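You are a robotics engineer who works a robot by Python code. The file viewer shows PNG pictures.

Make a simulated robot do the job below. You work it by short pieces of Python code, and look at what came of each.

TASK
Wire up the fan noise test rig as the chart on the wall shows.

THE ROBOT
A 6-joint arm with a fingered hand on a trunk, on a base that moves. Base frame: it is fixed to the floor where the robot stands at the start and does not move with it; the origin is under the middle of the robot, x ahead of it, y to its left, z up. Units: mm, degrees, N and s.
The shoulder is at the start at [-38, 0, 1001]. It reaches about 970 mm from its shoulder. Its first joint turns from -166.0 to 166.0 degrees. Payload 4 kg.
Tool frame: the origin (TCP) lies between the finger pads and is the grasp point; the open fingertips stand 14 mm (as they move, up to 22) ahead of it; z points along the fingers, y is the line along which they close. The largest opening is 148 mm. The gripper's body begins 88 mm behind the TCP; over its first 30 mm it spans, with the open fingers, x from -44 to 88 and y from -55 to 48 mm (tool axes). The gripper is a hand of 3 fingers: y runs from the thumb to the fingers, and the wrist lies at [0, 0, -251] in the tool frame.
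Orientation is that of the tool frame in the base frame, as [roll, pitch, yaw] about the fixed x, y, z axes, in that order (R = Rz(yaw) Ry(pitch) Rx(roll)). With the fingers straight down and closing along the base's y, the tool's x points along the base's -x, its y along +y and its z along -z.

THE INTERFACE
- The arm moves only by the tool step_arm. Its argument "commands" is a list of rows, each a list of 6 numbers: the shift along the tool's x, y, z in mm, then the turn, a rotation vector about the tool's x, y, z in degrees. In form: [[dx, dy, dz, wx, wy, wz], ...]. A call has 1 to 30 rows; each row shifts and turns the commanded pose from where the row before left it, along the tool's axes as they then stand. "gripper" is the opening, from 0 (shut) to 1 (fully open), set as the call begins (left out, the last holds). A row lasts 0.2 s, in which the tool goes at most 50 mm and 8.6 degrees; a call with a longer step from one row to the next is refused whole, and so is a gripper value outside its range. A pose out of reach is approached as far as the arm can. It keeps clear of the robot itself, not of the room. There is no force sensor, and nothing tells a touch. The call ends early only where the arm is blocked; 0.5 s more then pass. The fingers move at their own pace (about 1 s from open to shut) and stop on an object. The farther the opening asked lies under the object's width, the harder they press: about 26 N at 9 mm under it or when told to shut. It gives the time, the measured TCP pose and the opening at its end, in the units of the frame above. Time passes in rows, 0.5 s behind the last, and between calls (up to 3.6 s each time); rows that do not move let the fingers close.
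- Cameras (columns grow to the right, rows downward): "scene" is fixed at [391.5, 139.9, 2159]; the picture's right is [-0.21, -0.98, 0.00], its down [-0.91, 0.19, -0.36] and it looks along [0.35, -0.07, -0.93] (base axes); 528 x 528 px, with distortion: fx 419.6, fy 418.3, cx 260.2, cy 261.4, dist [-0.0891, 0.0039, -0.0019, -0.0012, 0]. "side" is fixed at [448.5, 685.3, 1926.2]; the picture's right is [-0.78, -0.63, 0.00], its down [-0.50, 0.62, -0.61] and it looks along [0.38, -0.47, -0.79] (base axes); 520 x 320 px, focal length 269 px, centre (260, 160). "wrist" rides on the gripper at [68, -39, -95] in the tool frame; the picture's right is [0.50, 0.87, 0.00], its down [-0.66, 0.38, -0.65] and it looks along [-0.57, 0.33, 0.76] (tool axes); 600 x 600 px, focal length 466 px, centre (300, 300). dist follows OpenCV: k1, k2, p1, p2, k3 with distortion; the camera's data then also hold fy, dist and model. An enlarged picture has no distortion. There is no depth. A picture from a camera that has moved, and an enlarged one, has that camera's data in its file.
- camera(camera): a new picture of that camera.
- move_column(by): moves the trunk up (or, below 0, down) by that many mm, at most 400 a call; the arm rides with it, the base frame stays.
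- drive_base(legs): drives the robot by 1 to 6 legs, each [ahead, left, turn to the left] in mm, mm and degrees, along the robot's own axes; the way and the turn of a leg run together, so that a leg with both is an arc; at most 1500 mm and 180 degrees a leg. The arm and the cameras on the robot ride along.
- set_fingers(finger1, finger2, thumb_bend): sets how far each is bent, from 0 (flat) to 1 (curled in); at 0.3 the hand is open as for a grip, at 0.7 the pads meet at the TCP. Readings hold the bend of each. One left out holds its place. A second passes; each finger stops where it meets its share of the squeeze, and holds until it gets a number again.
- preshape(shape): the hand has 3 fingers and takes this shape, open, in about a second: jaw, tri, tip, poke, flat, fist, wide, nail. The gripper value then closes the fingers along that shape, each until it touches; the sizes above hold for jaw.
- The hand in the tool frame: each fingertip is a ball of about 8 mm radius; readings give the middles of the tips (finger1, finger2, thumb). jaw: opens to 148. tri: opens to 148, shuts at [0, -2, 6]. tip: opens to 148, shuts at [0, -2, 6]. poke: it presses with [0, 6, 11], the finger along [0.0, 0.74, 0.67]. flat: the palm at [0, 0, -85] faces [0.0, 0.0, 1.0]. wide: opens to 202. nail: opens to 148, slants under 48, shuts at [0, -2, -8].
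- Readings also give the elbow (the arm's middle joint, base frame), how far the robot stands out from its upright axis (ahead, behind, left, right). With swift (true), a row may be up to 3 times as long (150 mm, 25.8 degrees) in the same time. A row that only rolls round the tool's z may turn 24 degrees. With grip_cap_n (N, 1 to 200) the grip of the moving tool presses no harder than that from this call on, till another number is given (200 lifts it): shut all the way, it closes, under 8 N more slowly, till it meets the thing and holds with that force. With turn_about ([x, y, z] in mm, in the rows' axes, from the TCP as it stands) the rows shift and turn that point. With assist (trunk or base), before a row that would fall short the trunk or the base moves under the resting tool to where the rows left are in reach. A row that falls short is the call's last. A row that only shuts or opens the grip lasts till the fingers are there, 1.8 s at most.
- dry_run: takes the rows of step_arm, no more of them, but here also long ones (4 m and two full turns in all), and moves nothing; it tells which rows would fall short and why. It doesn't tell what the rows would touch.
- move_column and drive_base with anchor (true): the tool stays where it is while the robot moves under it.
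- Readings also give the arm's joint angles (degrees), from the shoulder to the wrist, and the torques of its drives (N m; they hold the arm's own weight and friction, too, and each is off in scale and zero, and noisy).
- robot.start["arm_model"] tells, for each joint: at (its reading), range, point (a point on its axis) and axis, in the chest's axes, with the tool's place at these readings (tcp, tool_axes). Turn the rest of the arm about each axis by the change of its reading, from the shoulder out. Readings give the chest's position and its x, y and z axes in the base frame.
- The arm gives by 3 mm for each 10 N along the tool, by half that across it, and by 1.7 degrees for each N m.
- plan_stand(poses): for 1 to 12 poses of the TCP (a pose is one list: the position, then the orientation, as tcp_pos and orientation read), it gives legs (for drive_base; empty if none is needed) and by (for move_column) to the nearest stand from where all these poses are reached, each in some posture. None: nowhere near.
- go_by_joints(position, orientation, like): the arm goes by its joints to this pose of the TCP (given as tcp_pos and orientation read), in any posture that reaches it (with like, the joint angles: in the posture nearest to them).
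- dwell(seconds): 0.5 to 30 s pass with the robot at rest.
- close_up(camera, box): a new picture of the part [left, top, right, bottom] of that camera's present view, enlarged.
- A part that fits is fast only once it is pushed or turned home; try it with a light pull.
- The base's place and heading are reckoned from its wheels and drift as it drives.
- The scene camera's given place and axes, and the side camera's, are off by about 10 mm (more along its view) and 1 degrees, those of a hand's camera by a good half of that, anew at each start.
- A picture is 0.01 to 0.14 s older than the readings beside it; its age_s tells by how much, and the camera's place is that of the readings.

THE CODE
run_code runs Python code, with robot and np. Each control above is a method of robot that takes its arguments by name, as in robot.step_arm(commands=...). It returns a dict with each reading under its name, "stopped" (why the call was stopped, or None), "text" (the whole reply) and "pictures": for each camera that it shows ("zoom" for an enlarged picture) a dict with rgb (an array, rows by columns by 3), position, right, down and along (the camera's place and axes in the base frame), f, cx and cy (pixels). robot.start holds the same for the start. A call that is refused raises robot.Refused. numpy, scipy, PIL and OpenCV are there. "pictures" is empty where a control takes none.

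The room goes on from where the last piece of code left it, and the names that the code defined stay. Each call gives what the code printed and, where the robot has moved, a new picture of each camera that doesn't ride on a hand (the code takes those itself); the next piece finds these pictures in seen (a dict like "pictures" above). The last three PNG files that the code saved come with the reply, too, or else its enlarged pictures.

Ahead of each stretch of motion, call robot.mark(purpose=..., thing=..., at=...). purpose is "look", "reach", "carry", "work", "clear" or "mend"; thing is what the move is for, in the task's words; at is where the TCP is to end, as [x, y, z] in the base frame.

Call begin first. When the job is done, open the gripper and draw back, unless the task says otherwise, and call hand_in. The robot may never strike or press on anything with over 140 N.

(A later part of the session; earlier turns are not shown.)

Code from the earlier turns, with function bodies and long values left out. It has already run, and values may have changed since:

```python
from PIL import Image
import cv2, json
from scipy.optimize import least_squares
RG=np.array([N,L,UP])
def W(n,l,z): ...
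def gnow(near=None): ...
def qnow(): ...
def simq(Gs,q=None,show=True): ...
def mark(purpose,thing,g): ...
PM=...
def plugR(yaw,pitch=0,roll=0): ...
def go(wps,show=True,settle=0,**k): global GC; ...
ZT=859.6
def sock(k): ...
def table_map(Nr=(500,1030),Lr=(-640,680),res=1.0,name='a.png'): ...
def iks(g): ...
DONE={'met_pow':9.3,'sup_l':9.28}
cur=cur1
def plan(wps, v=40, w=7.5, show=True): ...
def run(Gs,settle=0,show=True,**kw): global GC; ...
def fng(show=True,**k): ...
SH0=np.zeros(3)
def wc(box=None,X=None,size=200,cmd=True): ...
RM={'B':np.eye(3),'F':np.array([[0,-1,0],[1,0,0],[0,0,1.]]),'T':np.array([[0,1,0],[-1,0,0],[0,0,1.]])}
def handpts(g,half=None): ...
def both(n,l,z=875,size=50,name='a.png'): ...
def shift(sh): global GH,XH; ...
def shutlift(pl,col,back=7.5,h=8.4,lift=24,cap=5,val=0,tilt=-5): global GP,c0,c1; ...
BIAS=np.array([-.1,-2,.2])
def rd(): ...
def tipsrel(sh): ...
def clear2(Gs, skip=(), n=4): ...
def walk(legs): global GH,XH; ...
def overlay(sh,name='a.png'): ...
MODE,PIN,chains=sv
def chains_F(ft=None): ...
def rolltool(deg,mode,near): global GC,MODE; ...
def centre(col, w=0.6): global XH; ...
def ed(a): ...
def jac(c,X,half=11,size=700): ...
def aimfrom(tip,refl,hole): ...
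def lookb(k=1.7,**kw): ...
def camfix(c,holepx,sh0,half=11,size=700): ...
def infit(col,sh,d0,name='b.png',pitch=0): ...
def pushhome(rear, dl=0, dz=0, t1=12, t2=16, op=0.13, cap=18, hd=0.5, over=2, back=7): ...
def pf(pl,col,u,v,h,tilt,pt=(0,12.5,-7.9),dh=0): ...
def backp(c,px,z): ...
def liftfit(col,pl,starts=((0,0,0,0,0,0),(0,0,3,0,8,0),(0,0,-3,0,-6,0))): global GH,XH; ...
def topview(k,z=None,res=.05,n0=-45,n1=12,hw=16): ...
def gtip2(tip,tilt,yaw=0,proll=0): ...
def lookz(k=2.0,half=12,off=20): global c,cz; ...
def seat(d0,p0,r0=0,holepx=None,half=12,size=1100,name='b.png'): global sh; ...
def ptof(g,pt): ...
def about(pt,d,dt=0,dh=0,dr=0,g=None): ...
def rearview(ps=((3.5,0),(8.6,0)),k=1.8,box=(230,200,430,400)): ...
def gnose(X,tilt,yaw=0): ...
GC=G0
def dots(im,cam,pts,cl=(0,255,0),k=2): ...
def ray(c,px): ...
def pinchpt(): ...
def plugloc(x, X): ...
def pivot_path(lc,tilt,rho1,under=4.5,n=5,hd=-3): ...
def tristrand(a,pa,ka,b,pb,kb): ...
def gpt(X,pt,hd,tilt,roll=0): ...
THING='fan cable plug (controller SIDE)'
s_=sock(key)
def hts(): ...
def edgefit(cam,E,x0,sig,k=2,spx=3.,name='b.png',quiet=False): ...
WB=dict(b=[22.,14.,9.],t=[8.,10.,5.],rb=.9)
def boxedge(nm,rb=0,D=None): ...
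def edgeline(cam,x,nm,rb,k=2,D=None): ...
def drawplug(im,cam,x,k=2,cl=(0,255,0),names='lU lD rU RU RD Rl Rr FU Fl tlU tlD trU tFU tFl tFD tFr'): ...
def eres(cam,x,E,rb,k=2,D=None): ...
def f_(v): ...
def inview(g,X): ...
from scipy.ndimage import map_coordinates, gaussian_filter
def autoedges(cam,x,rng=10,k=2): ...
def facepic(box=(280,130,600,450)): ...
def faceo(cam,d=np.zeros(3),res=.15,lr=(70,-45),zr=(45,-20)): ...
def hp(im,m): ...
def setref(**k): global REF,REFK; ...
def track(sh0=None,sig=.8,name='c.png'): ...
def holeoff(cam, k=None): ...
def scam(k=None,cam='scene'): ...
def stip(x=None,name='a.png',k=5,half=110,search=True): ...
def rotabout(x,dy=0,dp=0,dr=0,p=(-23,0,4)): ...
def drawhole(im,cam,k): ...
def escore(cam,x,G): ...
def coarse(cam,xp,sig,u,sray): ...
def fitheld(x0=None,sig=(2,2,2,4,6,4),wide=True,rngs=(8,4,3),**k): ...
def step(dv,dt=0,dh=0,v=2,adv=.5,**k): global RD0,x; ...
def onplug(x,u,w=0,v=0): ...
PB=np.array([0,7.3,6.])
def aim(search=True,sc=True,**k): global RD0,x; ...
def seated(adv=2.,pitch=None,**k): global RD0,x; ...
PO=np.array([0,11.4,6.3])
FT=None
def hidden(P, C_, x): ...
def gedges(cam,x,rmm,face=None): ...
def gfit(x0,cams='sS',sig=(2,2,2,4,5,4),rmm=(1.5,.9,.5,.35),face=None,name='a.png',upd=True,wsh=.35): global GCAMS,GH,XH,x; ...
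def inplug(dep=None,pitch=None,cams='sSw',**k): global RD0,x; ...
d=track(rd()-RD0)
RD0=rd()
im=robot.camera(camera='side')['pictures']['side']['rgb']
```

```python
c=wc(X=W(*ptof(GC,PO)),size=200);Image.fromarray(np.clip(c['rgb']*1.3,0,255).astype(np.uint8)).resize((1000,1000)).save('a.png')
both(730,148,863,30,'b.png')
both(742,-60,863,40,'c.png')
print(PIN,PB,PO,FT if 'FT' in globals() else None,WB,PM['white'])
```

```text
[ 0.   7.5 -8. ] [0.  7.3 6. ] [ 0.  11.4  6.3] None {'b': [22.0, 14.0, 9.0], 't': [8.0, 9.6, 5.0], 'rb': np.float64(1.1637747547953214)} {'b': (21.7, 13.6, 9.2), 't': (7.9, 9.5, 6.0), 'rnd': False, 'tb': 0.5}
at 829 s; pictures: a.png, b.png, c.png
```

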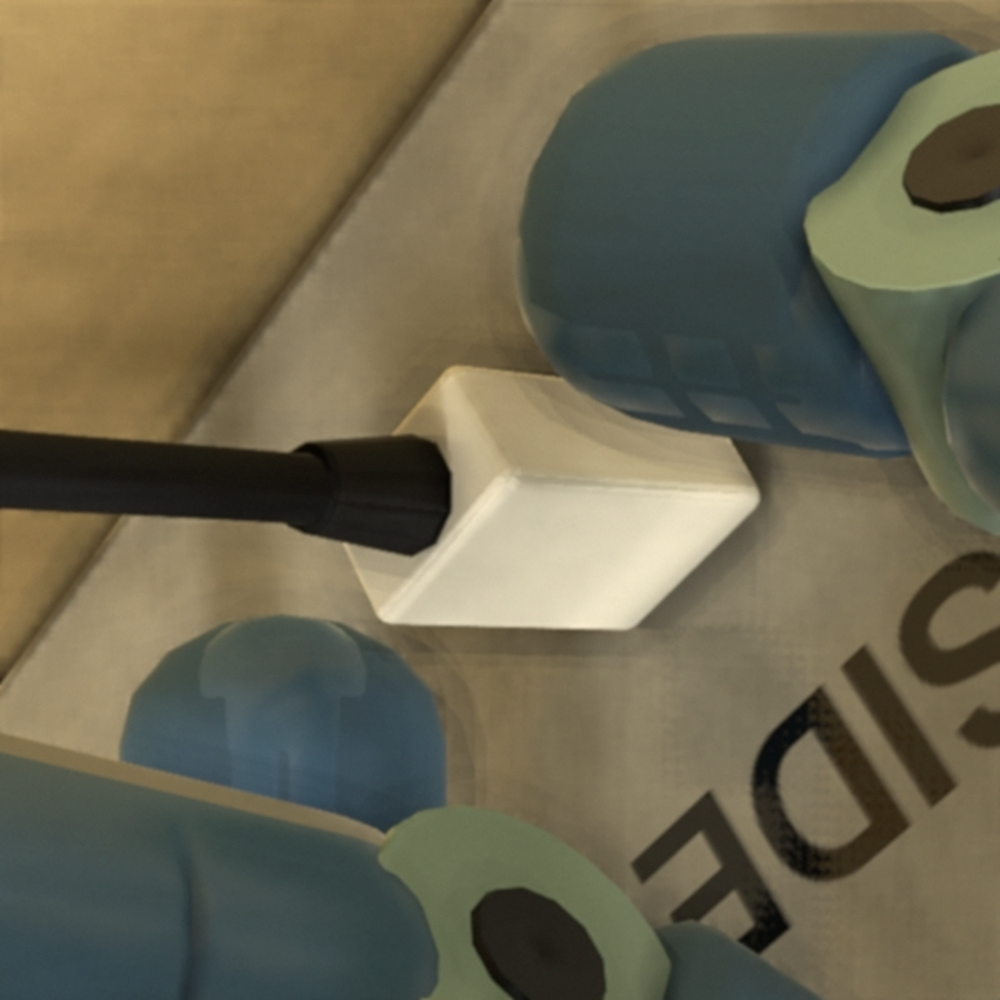

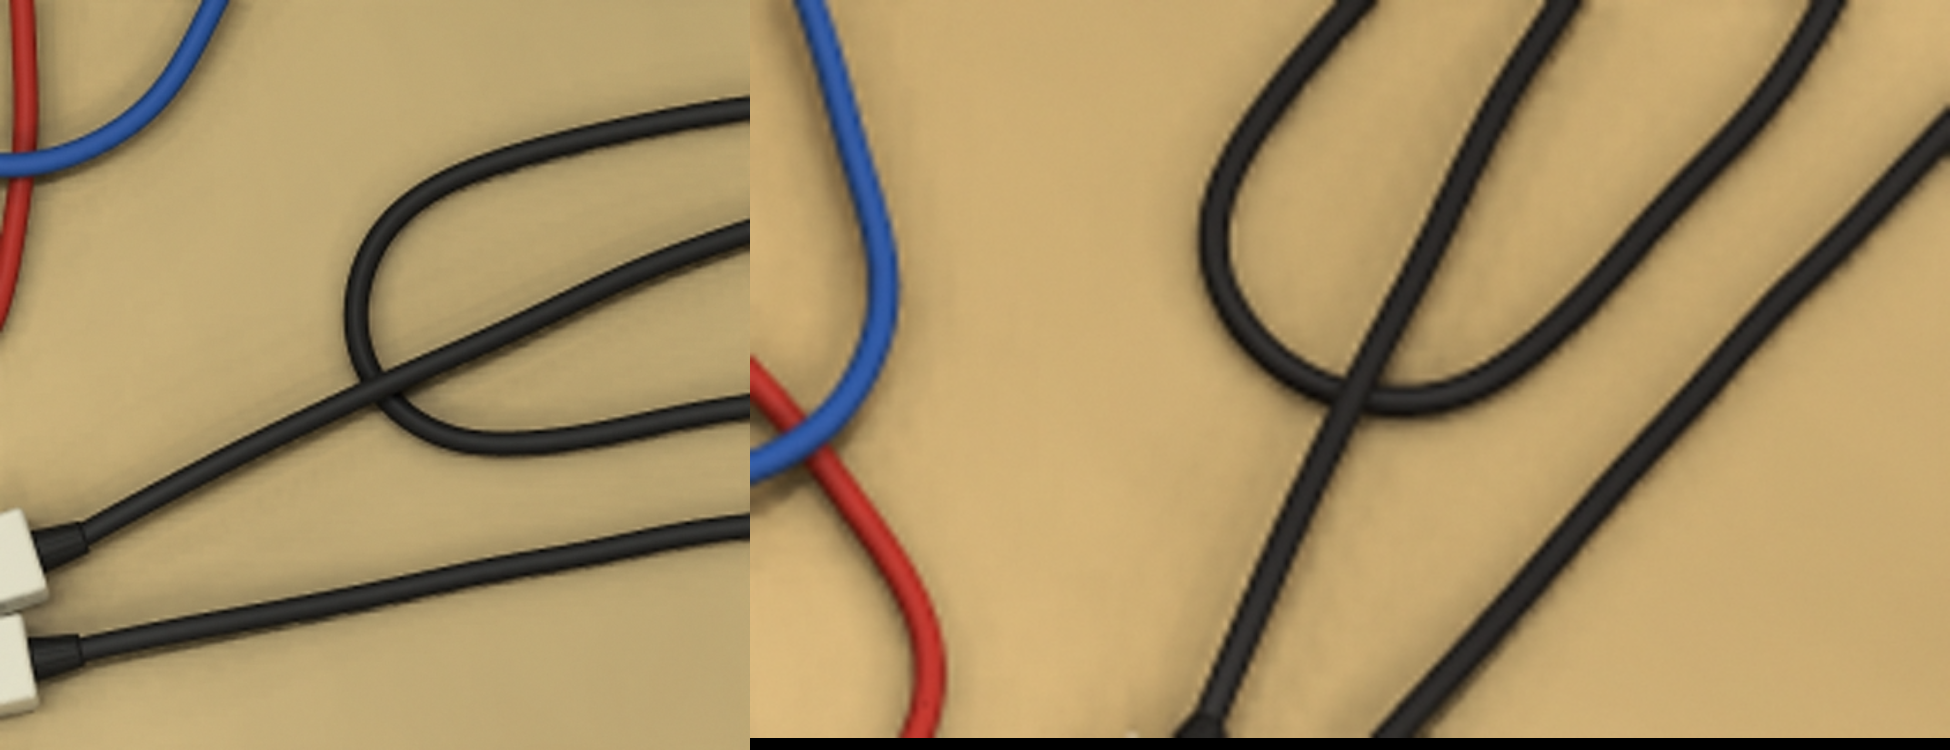

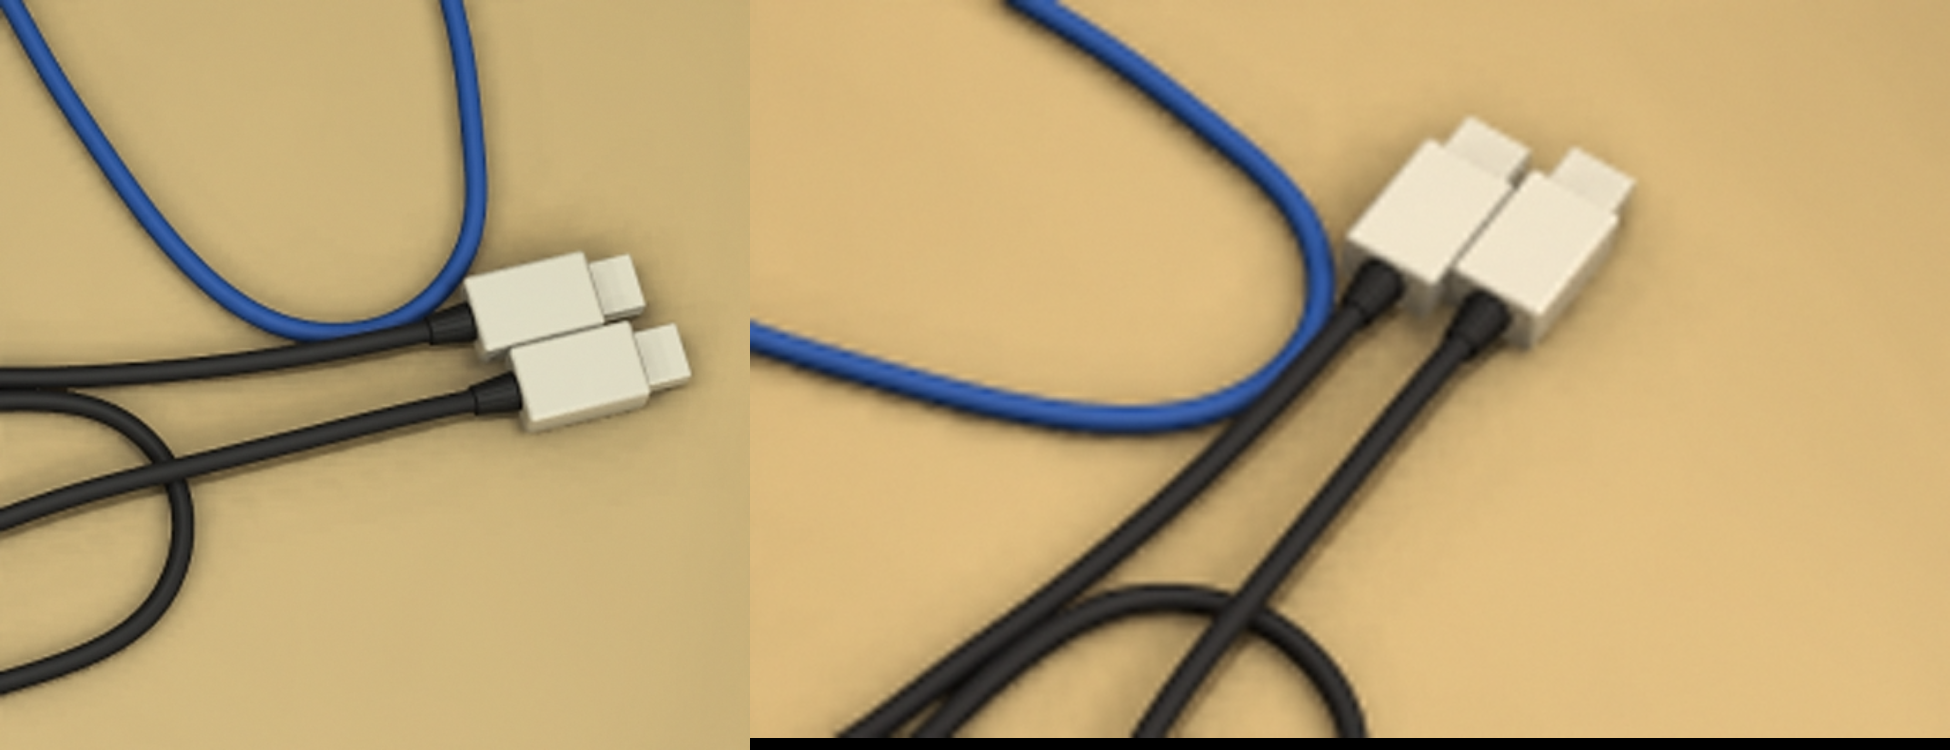

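```python
print(MODE,RM)
FT=[[8.1,7.3,6],[-8.1,7.3,6],[0.2,28.5,-39.5]]
sb=sock('f_brown');print(sb)
for tilt in (40,44,46):
  for roll in (90,-90):
    g=gpt(sb+[-22-7.3+5,0,0],PB,0,tilt,roll);print(tilt,roll,g.round(1),clear2([g],n=5));print('   ',iks(g),[ (nm,p.round()) for nm,p,r in handpts(g) if nm in('cam','wrist')])
for tilt in (40,44,48):
    g=gpt(sb+[-22-7.3+5,0,0],PB,0,tilt,0);print(tilt,0,clear2([g],n=5),iks(g))
FT=None
```

```text
F {'B': array([[1., 0., 0.],
       [0., 1., 0.],
       [0., 0., 1.]]), 'F': array([[ 0., -1.,  0.],
       [ 1.,  0.,  0.],
       [ 0.,  0.,  1.]]), 'T': array([[ 0.,  1.,  0.],
       [-1.,  0.,  0.],
       [ 0.,  0.,  1.]])}
[1019.32 -134.29  990.89]
40 90 [ 986.2 -145.1  990.9    0.    40.    90. ] [(-3.2, 'device', 'f2pip'), (8.2, 'fans', 'f1pip'), (14.9, 'panel', 'f1tip'), (14.9, 'panel', 'f2tip'), (26.1, 'panel', 'thtip')]
    [[28, 32, 82, 102, 84, -36], [28, 32, 82, -78, -84, 144]] [('cam', array([ 887., -186., 1063.])), ('wrist', array([ 824., -326.,  991.]))]
40 -90 [ 986.2 -123.4  990.9    0.    40.   -90. ] [(-3.2, 'device', 'f1pip'), (8.2, 'fans', 'f2pip'), (14.9, 'panel', 'f1tip'), (14.9, 'panel', 'f2tip'), (26.1, 'panel', 'thtip')]
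    [[-13, 24, 95, -111, 72, 45], [-13, 24, 95, 69, -72, -135]] [('cam', array([887., -82., 919.])), ('wrist', array([824.,  58., 991.]))]
44 90 [ 985.4 -144.5  990.9    0.    44.    90. ] [(-0.3, 'device', 'f2pip'), (10.9, 'fans', 'f1pip'), (14.9, 'panel', 'f1tip'), (14.9, 'panel', 'f2tip'), (28.8, 'panel', 'thtip')]
    [[28, 30, 86, 105, 81, -38], [28, 30, 86, -75, -81, 142]] [('cam', array([ 884., -178., 1063.])), ('wrist', array([ 811., -314.,  991.]))]
44 -90 [ 985.4 -124.1  990.9    0.    44.   -90. ] [(-0.3, 'device', 'f1pip'), (10.9, 'fans', 'f2pip'), (14.9, 'panel', 'f1tip'), (14.9, 'panel', 'f2tip'), (28.8, 'panel', 'thtip')]
    [[-12, 22, 99, -115, 69, 48], [-12, 22, 99, 65, -69, -132]] [('cam', array([884., -90., 919.])), ('wrist', array([811.,  46., 991.]))]
46 90 [ 985.1 -144.2  990.9    0.    46.    90. ] [(1.1, 'device', 'f2dippip'), (12.1, 'fans', 'f1dippip'), (14.9, 'panel', 'f1tip'), (14.9, 'panel', 'f2tip'), (30.1, 'panel', 'thtip')]
    [[28, 28, 89, 107, 79, -39], [28, 28, 89, -73, -79, 141]] [('cam', array([ 882., -175., 1063.])), ('wrist', array([ 805., -308.,  991.]))]
46 -90 [ 985.1 -124.4  990.9    0.    46.   -90. ] [(1.1, 'device', 'f1dippip'), (12.1, 'fans', 'f2dippip'), (14.9, 'panel', 'f1tip'), (14.9, 'panel', 'f2tip'), (30.1, 'panel', 'thtip')]
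    [[-12, 21, 100, -117, 68, 49], [-12, 21, 100, 63, -68, -131]] [('cam', array([882., -94., 919.])), ('wrist', array([805.,  39., 991.]))]
40 0 [(4.5, 'fans', 'thtip'), (6.4, 'fans', 'f1pip'), (6.4, 'fans', 'f2pip'), (14.9, 'panel', 'f1tip'), (14.9, 'panel', 'f2tip')] [[9, 11, 82, 13, 35, -17]]
44 0 [(7.1, 'fans', 'thtip'), (9.7, 'fans', 'f1pip'), (9.7, 'fans', 'f2pip'), (14.9, 'panel', 'f1tip'), (14.9, 'panel', 'f2tip')] [[10, 10, 87, 18, 28, -21], [10, 10, 87, -162, -28, 159]]
48 0 [(9.8, 'fans', 'thtip'), (12.6, 'fans', 'f1dippip'), (12.6, 'fans', 'f2dippip'), (14.9, 'panel', 'f1tip'), (14.9, 'panel', 'f2tip')] [[10, 8, 91, 24, 22, -27], [10, 8, 91, -156, -22, 153]]
at 829 s; pictures: none, as the robot has not moved
```

```python
x0=np.r_[735,-411,ZT+7,-77,0,90.]
xk=gfit(x0,'S',sig=(5,5,.1,8,.3,.5),rmm=(3,2,1.5,.9,.5,.35),upd=False);print(xk)
```

```text
plug rel [-249.16  -80.67  -33.09] ypr [-75.01  -0.1   91.98] sd [0.15 0.17 0.13 0.28 0.3  1.  ] n [30] wrist off 
[ 735.23 -409.14  866.57  -75.01   -0.1    91.98]
at 829 s; pictures: a.png
```

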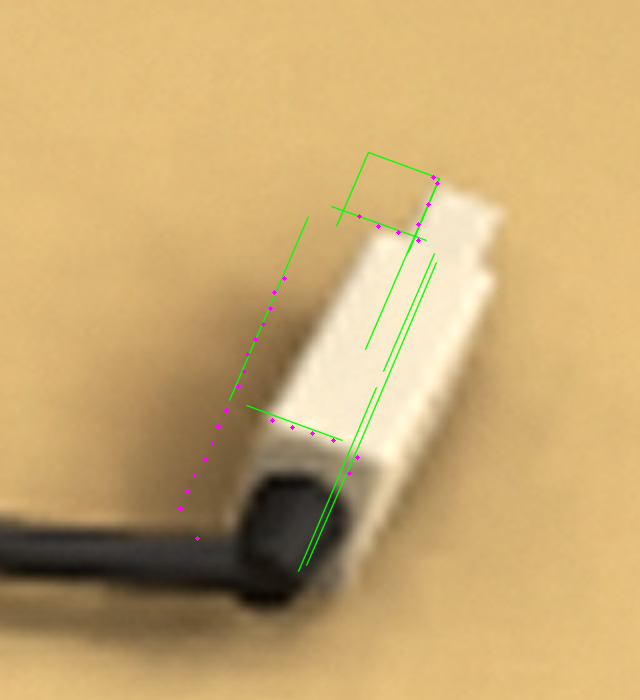

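```python
x0=np.r_[731,-413,ZT+7,-79,0,90.]
xk=gfit(x0,'sS',sig=(3,3,.1,5,.3,.5),rmm=(1.5,1.2,.9,.5,.35),upd=False);print(xk)
```

```text
plug rel [-253.69  -83.57  -33.  ] ypr [-79.59   0.02  91.99] sd [0.06 0.09 0.14 0.17 0.3  0.25] n [38, 21] wrist off 
[ 730.69 -412.04  866.66  -79.59    0.02   91.99]
at 829 s; pictures: a.png
```

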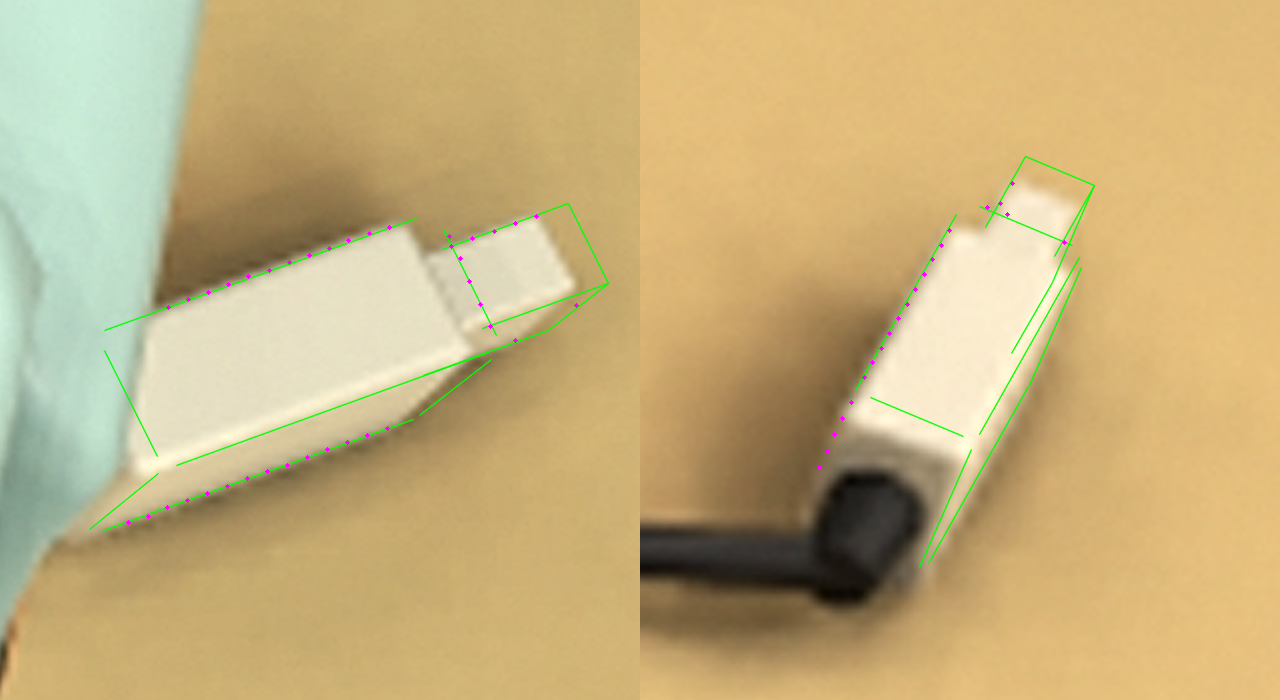

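```python
x0=np.r_[730.2,-409.7,ZT+7,-79.6,0,90.]
xk=gfit(x0,'sS',sig=(3,3,.1,5,.3,.5),rmm=(1.2,.9,.5,.35),upd=False);print(xk)
xs=xk.copy();xs[4:]=0
hd=-97
g1=about(PO,np.array([-14,0,10.]));g2=about(PO,np.array([-50,-5,70.]),dt=4,dh=-12)
g3=gpt(onplug(xs,-2,45),PO,hd,44)
Gs,ok=plan([g1,g2,g3]);simq(Gs);print(clear2(Gs[2:]),g3)
g4=gpt(onplug(xs,-3,3.8),PO,hd,45);print(clear2([g4]),iks(g4))
```

```text
plug rel [-254.02  -81.58  -33.2 ] ypr [-79.49  -0.07  91.72] sd [0.06 0.08 0.14 0.14 0.26 0.23] n [49, 30] wrist off 
[ 730.36 -410.06  866.46  -79.49   -0.07   91.72]
16 rows 1 0 every row is in reach []
n 16 end q [ 19.   7. 105. -49.  56. 108.] min [ 19.  -1.  75. -49.  29. -42.] max [ 31.  22. 108.  25.  56. 108.] step [ 2.  5.  6. 12.  5. 17.] err 0.0
[(43.3, 'table', 'f1tip'), (43.6, 'table', 'f2tip'), (45.9, 'table', 'thpip'), (57.4, 'device', 'f1tip')] [ 726.08 -365.95  919.04  -97.     44.      0.  ]
[(2.1, 'table', 'f1tip'), (2.4, 'table', 'f2tip'), (3.6, 'table', 'thpip'), (30.2, 'table', 'cam')] [[18, 11, 108, -53, 53, 115], [18, 11, 108, 127, -53, -65]]
at 829 s; pictures: scene, side, a.png
```

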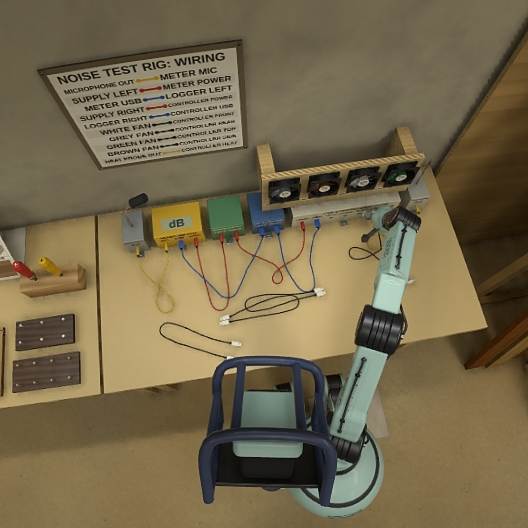

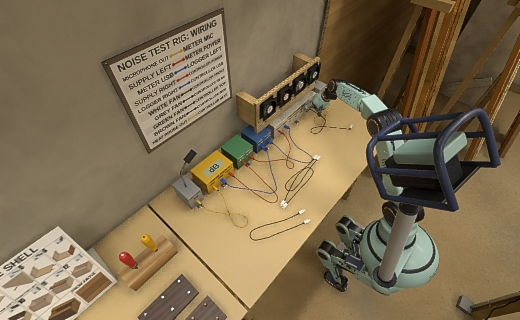

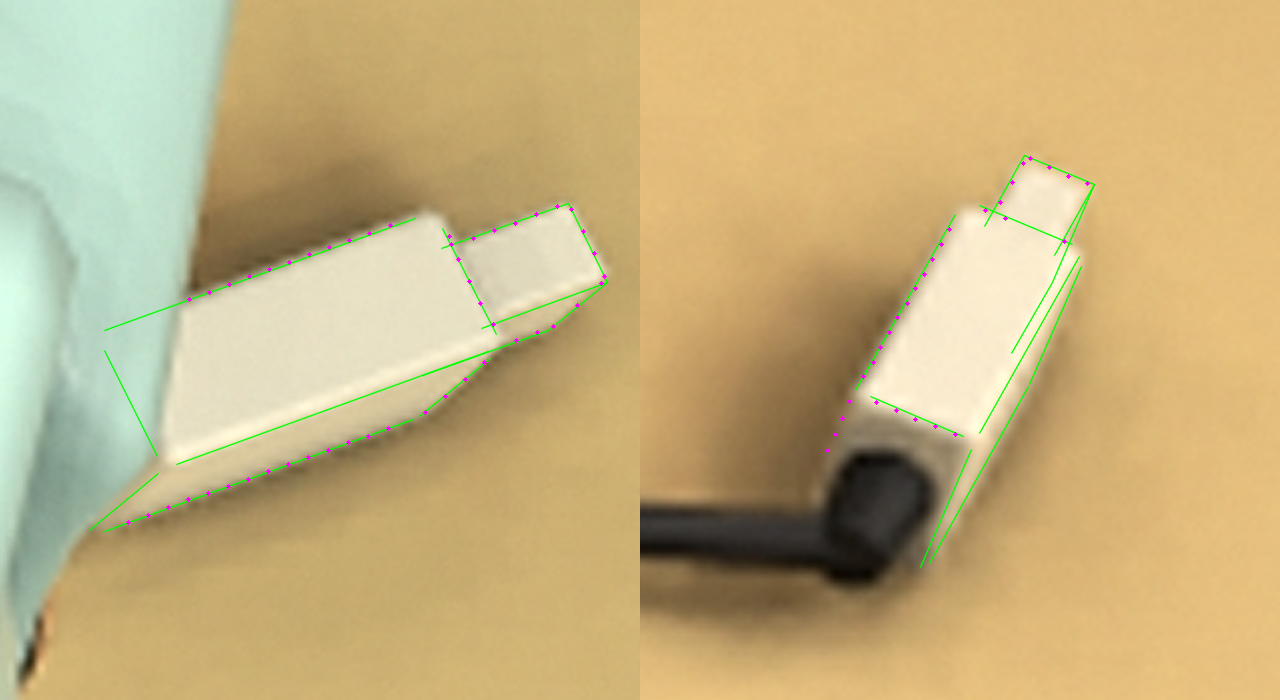

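```python
THING='free plug of the black cable for the brown fan';key='f_brown';s_=sock(key)
mark('reach',THING,gpt(onplug(xs,-3,3.8),PO,hd,45))
g3=gpt(onplug(xs,-2,28),PO,hd,45)
Gs,ok=plan([g1,g2,g3]);run(Gs)
c=wc(X=W(*onplug(xs,0)),size=300);Image.fromarray(np.clip(c['rgb']*1.2,0,255).astype(np.uint8)).resize((1000,1000)).save('b.png')
xw=gfit(xk,'w',sig=(3,3,.1,2,.3,.5),rmm=(3,2,1.2,.9,.5,.35),upd=False,wsh=.01);print(xw,rd(),hts())
both(*onplug(xs,0),45,'c.png')
```

```text
16 rows 1 0 every row is in reach []
t 833.1 g [ 722.33 -366.45  906.16  -97.53   45.6    -0.3 ] err [-3.76 -0.63  4.34 -0.53  0.6  -0.3 ] q [ 17.9   8.5 106.8 -51.7  56.4 111.6] tips [[19.9, 11.3, 6.3], [-19.6, 11.1, 5.7]]
plug rel [-288.62 -279.19 -124.98] ypr [-78.85  -2.63  92.44] sd [0.21 0.4  0.18 0.43 0.33 0.72] n [30] wrist off [ 0. -0.  0.]
[ 730.7  -413.48  865.92  -78.85   -2.63   92.44] [-3.66  1.37  4.14] [39.16 39.65 82.69]
at 833 s; pictures: scene, side, b.png, a.png, c.png
```

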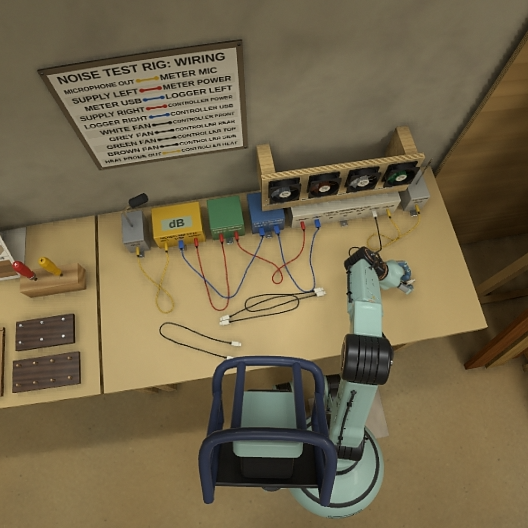

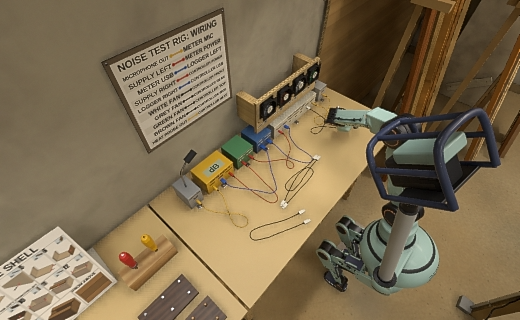

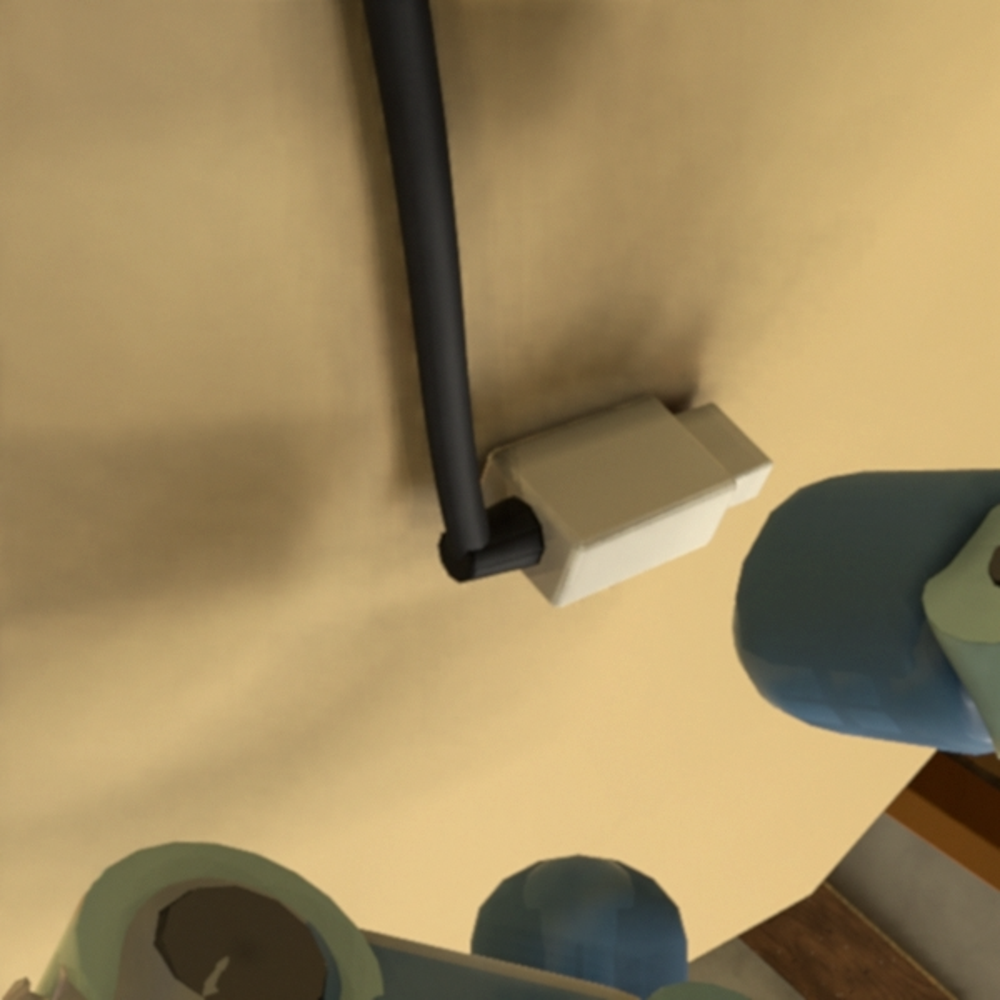

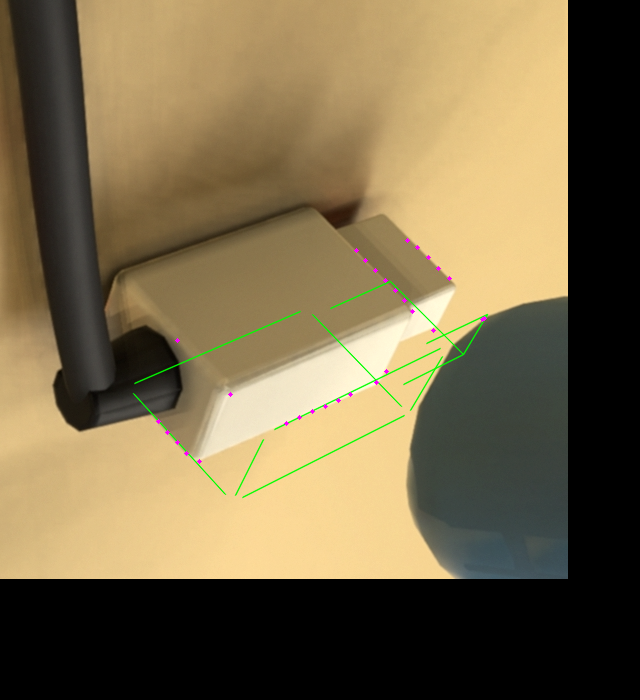

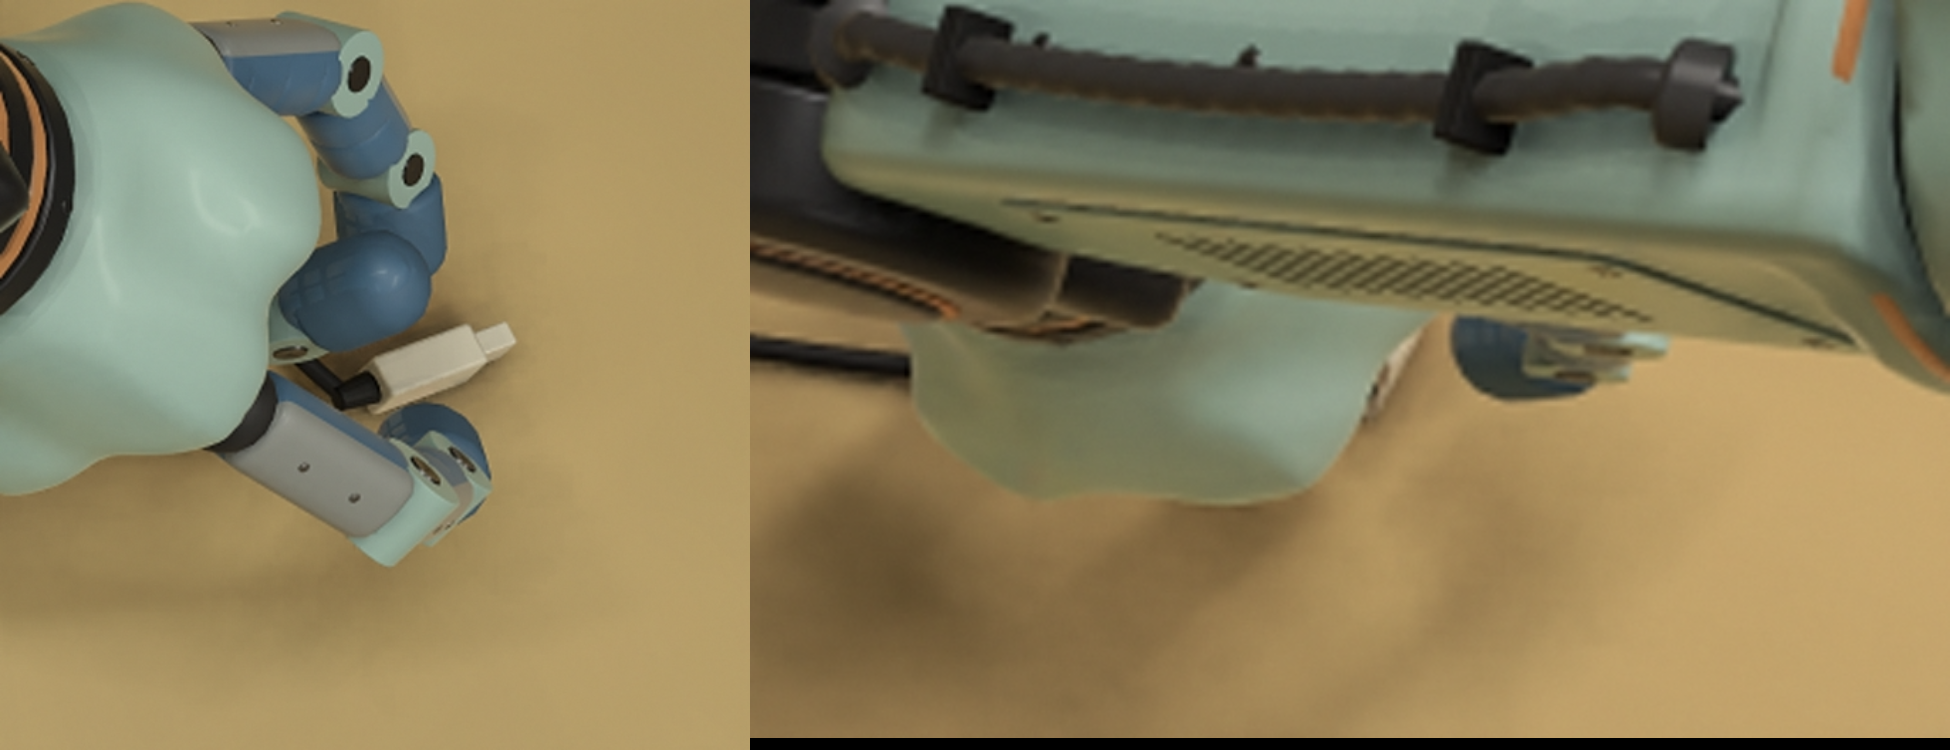

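```python
shift(rd());print(GC,gnow(GC[3]),SH0,BIAS)
GC[3:]=gnow(GC[3])[3:]
def handfit(xk,sh0=(0,0,0),sig=(2,2,1),rmm=(2.5,1.5,1.,.6,.4),name='a.png',size=150):
    # plug known (xk); returns true-minus-commanded shift of the hand from the wrist picture
    ctr=xk[:3]+RG@plugR(*xk[3:])@[-15,0,0];c_=wc(X=W(*ctr),size=size);v=np.r_[sh0,0,0,0].astype(float);xo=lambda v:xk+np.r_[-v[:3],v[3:]]
    for r_ in rmm:
        E,sc=gedges(c_,xo(v),r_)
        o=least_squares(lambda v:np.r_[eres(c_,xo(v),E,WB['rb'],1)/np.hypot(.07*sc,.45),(v[:3]-sh0)/sig,v[3:]/.5],v,loss='soft_l1');v=o.x
    k=max(1,round(15/sc));big=cv2.resize(np.clip(c_['rgb']*1.25,0,255).astype(np.uint8),None,fx=k,fy=k,interpolation=cv2.INTER_CUBIC);drawplug(big,c_,xo(v),k,names='lU lD rU rD RU RD Rl Rr FU Fl tlU tlD trU tFU tFl')
    for nm,(pts,_) in E.items():
        for p in pts: cv2.circle(big,tuple((p*k+(k-1)/2).round().astype(int).tolist()),2,(255,0,255),-1)
    Image.fromarray(big).save(name);print('hand shift',v[:3],'rot',v[3:],'sd',np.sqrt(np.diag(np.linalg.inv(o.jac.T@o.jac)))[:3],'n',sum(len(p[0]) for p in E.values()));return v[:3]
sh=handfit(xk)
```

```text
[ 722.43 -364.45  905.96  -97.     45.     -0.  ] [ 722.33 -366.45  906.16  -97.53   45.6    -0.3 ] [0. 0. 0.] [-0.1 -2.   0.2]
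hand shift [-1.57  5.15  0.66] rot [17.46 10.16 29.08] sd [0.36 0.53 0.35] n 25
at 833 s; pictures: a.png
```

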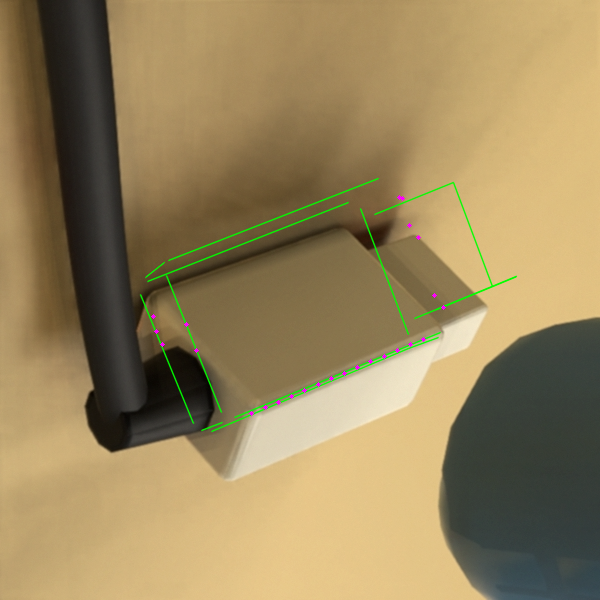

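```python
ctr=xk[:3]+RG@plugR(*xk[3:])@[-15,0,0];c_=wc(X=W(*ctr),size=150);print(c_['rgb'].shape,GC)
k=2;big=cv2.resize(np.clip(c_['rgb']*1.25,0,255).astype(np.uint8),None,fx=k,fy=k,interpolation=cv2.INTER_CUBIC);drawplug(big,c_,xk,k,names='lU lD rU rD RU RD Rl Rr FU Fl tlU tlD trU tFU tFl');Image.fromarray(big).save('a.png')
```

```text
(600, 600, 3) [ 722.43 -364.45  905.96  -97.53   45.6    -0.3 ]
at 833 s; pictures: a.png
```

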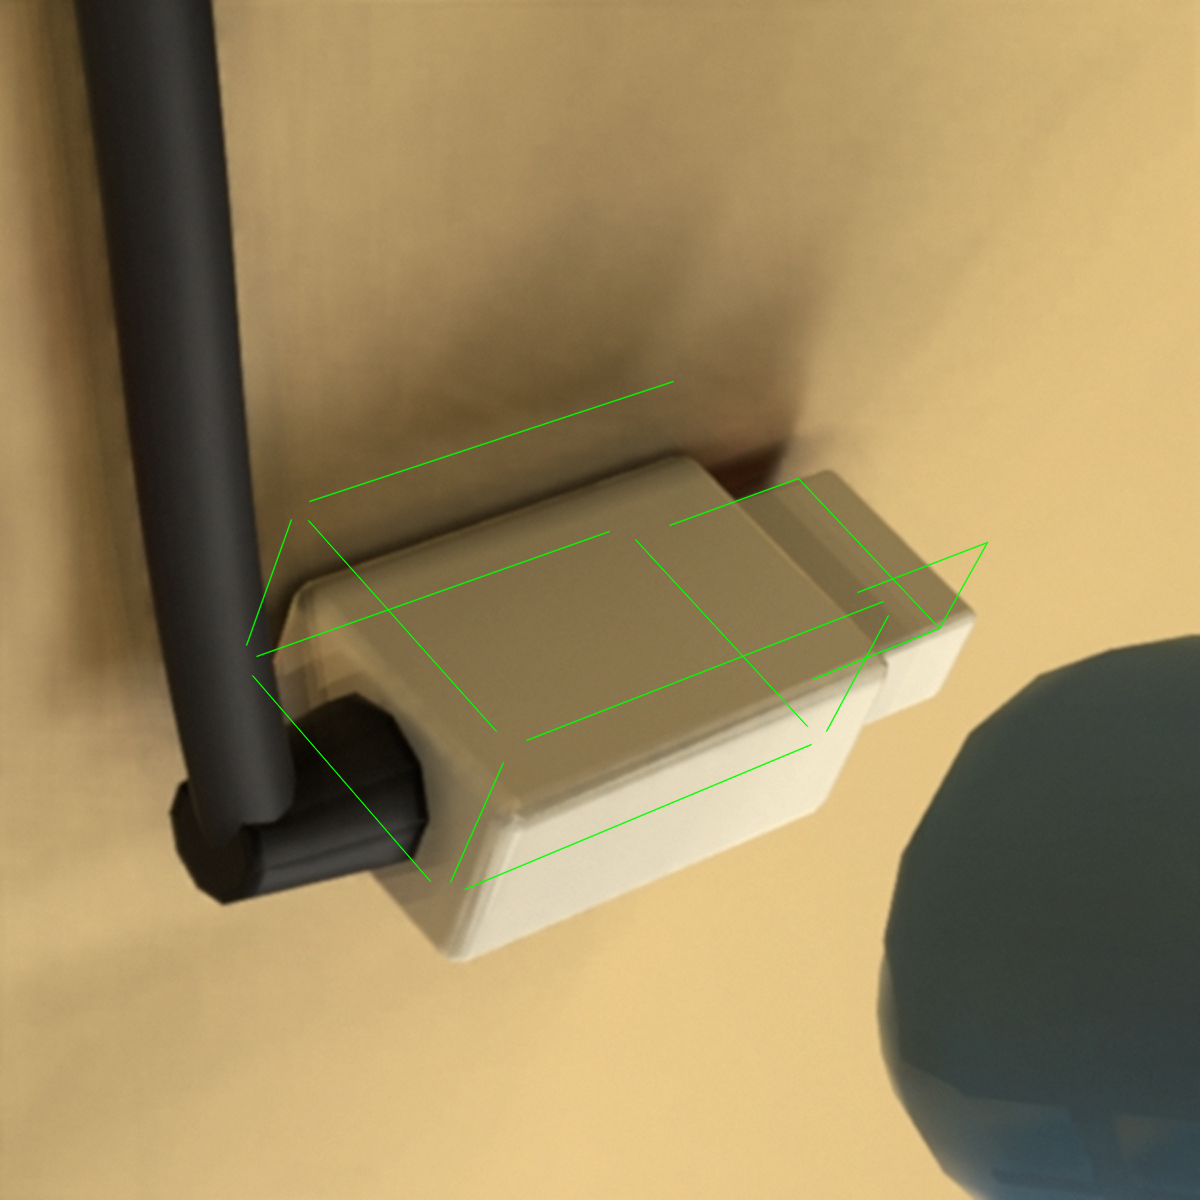

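```python
def handfit(xk,sh0=(0,0,0),sig=(2,2,1),rmm=(.8,.6,.4,.3),name='a.png',size=150,rng=6,srot=.5):
    sh0=np.array(sh0,float);sig=np.array(sig,float);ctr=xk[:3]+RG@plugR(*xk[3:])@[-15,0,0];c_=wc(X=W(*(ctr-sh0)),size=size);xo=lambda v:xk+np.r_[-v[:3],v[3:]]
    u=ctr-RG@c_['position'];u/=np.linalg.norm(u);e1=np.cross(u,[0,0,1]);e1/=np.linalg.norm(e1);e2=np.cross(u,e1);d=sh0.copy()
    for bl,r_,stp in ((5,rng,.6),(3,.9,.3)):
        im=gaussian_filter(cam_g:=c_['rgb'].astype(float),(bl,bl,0));gy,gx=np.gradient(im,axis=(0,1));G=(gx*bl,gy*bl)
        cand=[d+a*e1+b*e2 for a in np.arange(-r_,r_+.01,stp) for b in np.arange(-r_,r_+.01,stp)];d=max(cand,key=lambda q:escore(c_,xo(np.r_[q,0,0,0]),G))
    t_=-((d-sh0)/sig**2)@u/((u/sig**2)@u);v=np.r_[d+t_*u,0,0,0]
    for r_ in rmm:
        E,sc=gedges(c_,xo(v),r_)
        def f(v):
            r=eres(c_,xo(v),E,WB['rb'],1)/np.hypot(.07*sc,.45);return np.r_[np.sign(r)*np.sqrt(np.log1p(r*r)),(v[:3]-sh0)/sig,v[3:]/srot]
        o=least_squares(f,v);v=o.x
    k=max(1,round(18/sc));big=cv2.resize(np.clip(c_['rgb']*1.25,0,255).astype(np.uint8),None,fx=k,fy=k,interpolation=cv2.INTER_CUBIC);drawplug(big,c_,xo(v),k,names='lU lD rU rD RU RD Rl Rr FU Fl tlU tlD trU tFU tFl')
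    for nm,(pts,_) in E.items():
        for p in pts: cv2.circle(big,tuple((p*k+(k-1)/2).round().astype(int).tolist()),2,(255,0,255),-1)
    Image.fromarray(big).save(name);print('hand shift',v[:3],'rot',v[3:],'ray',u,'n',sum(len(p[0]) for p in E.values()));return v[:3]
sh=handfit(xk)
# cord direction from the overhead camera
def onplane(cam,px,z):
    d=cam['along']+cam['right']*(px[0]-cam['cx'])/cam['f']+cam['down']*(px[1]-cam['cy'])/cam['f'];p=cam['position']+d*(z-cam['position'][2])/d[2];return RG@p
for px,z in (((225,830),7),((150,20),5)):
    X=onplane(c_,np.array(px)/2,ZT+z)+sh;print(plugloc(xs,X)+[30,0,0])
```

```text
hand shift [ 3.07  0.78 -1.14] rot [-0.86 -0.49 -0.84] ray [-0.48 -0.76 -0.43] n 62
[-5.83 -1.23 -1.  ]
[-18.16  35.77  -3.  ]
at 833 s; pictures: a.png
```

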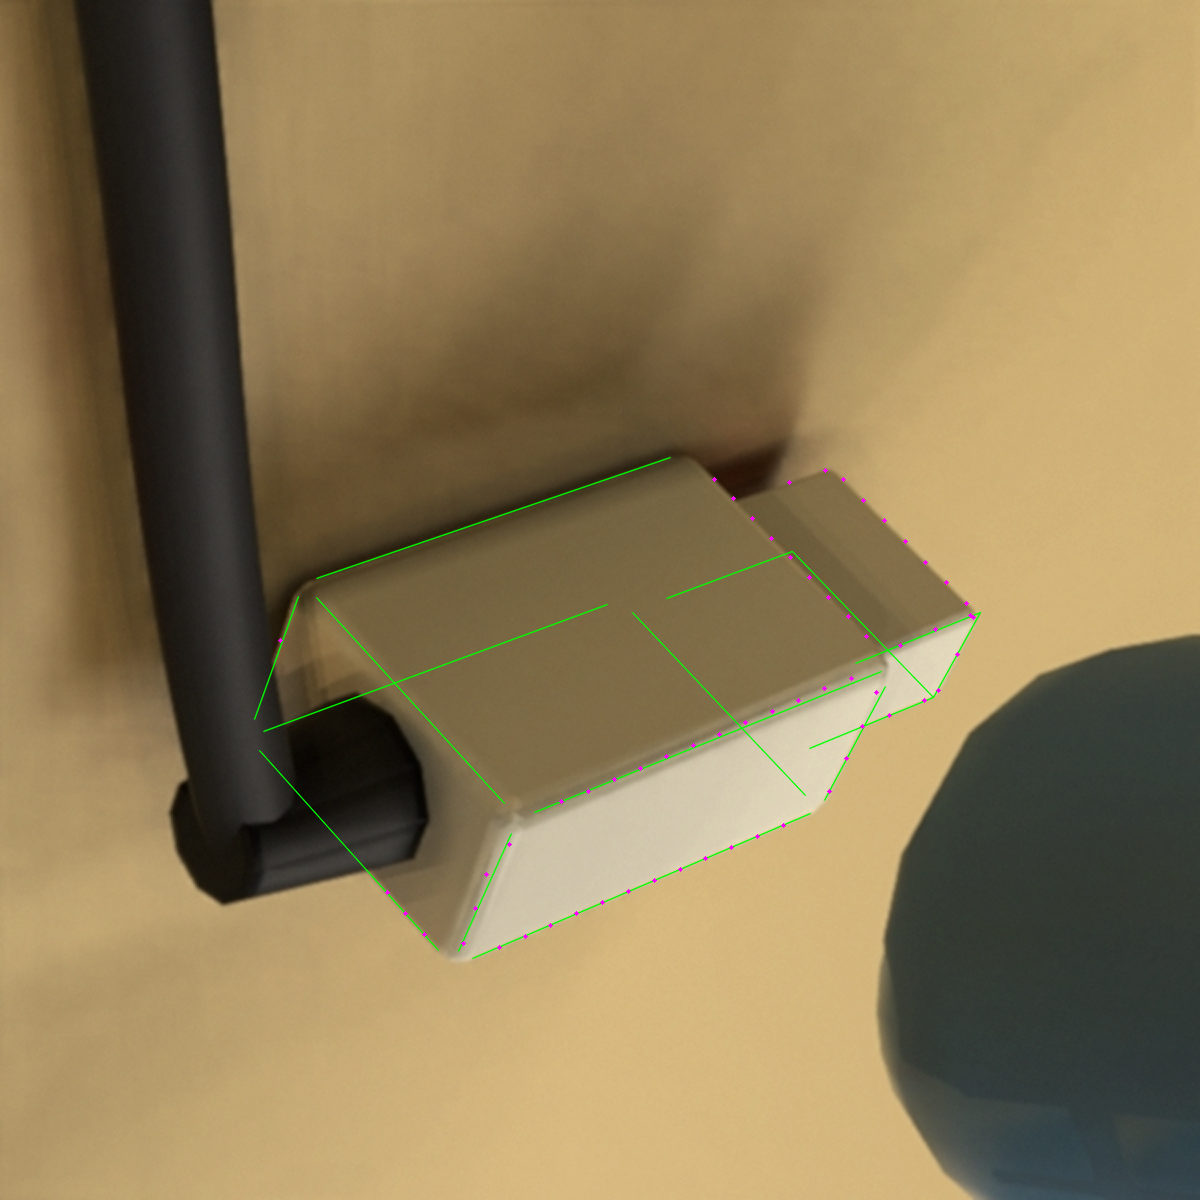

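```python
shift(sh);RD0=rd()
gA=gpt(onplug(xs,7,6.3),PO,-79.5,45);print(clear2([gA]))
go([gpt(onplug(xs,5,18),PO,-83,45),gA],cmd=True,v=15,w=6,grip_cap_n=6)
shift(rd()-RD0);RD0=rd();print(hts(),cur['joint torques'])
sh=handfit(xk,sig=(1,1,1),rng=3)
both(*onplug(xs,0),40,'c.png')
```

```text
[(4.6, 'table', 'f1tip'), (4.9, 'table', 'f2tip'), (6.1, 'table', 'thpip'), (32.7, 'table', 'cam')]
t 834.7 g [ 720.51 -376.46  880.96  -79.63   45.     -0.2 ] err [-3.31 -1.67  0.85 -0.13  0.   -0.2 ] q [ 22.3   4.4 118.  -62.9  37.  108.4] tips [[19.9, 11.3, 6.3], [-19.6, 11.1, 5.7]]
[13.87 14.29 57.56] [3.02, -14.67, 0.46, -6.1, -0.42, 0.1, 0.12]
hand shift [ 0.37 -0.35  0.95] rot [ 0.01 -0.05 -0.76] ray [-0.32 -0.9  -0.3 ] n 44
at 835 s; pictures: scene, side, a.png, c.png
```

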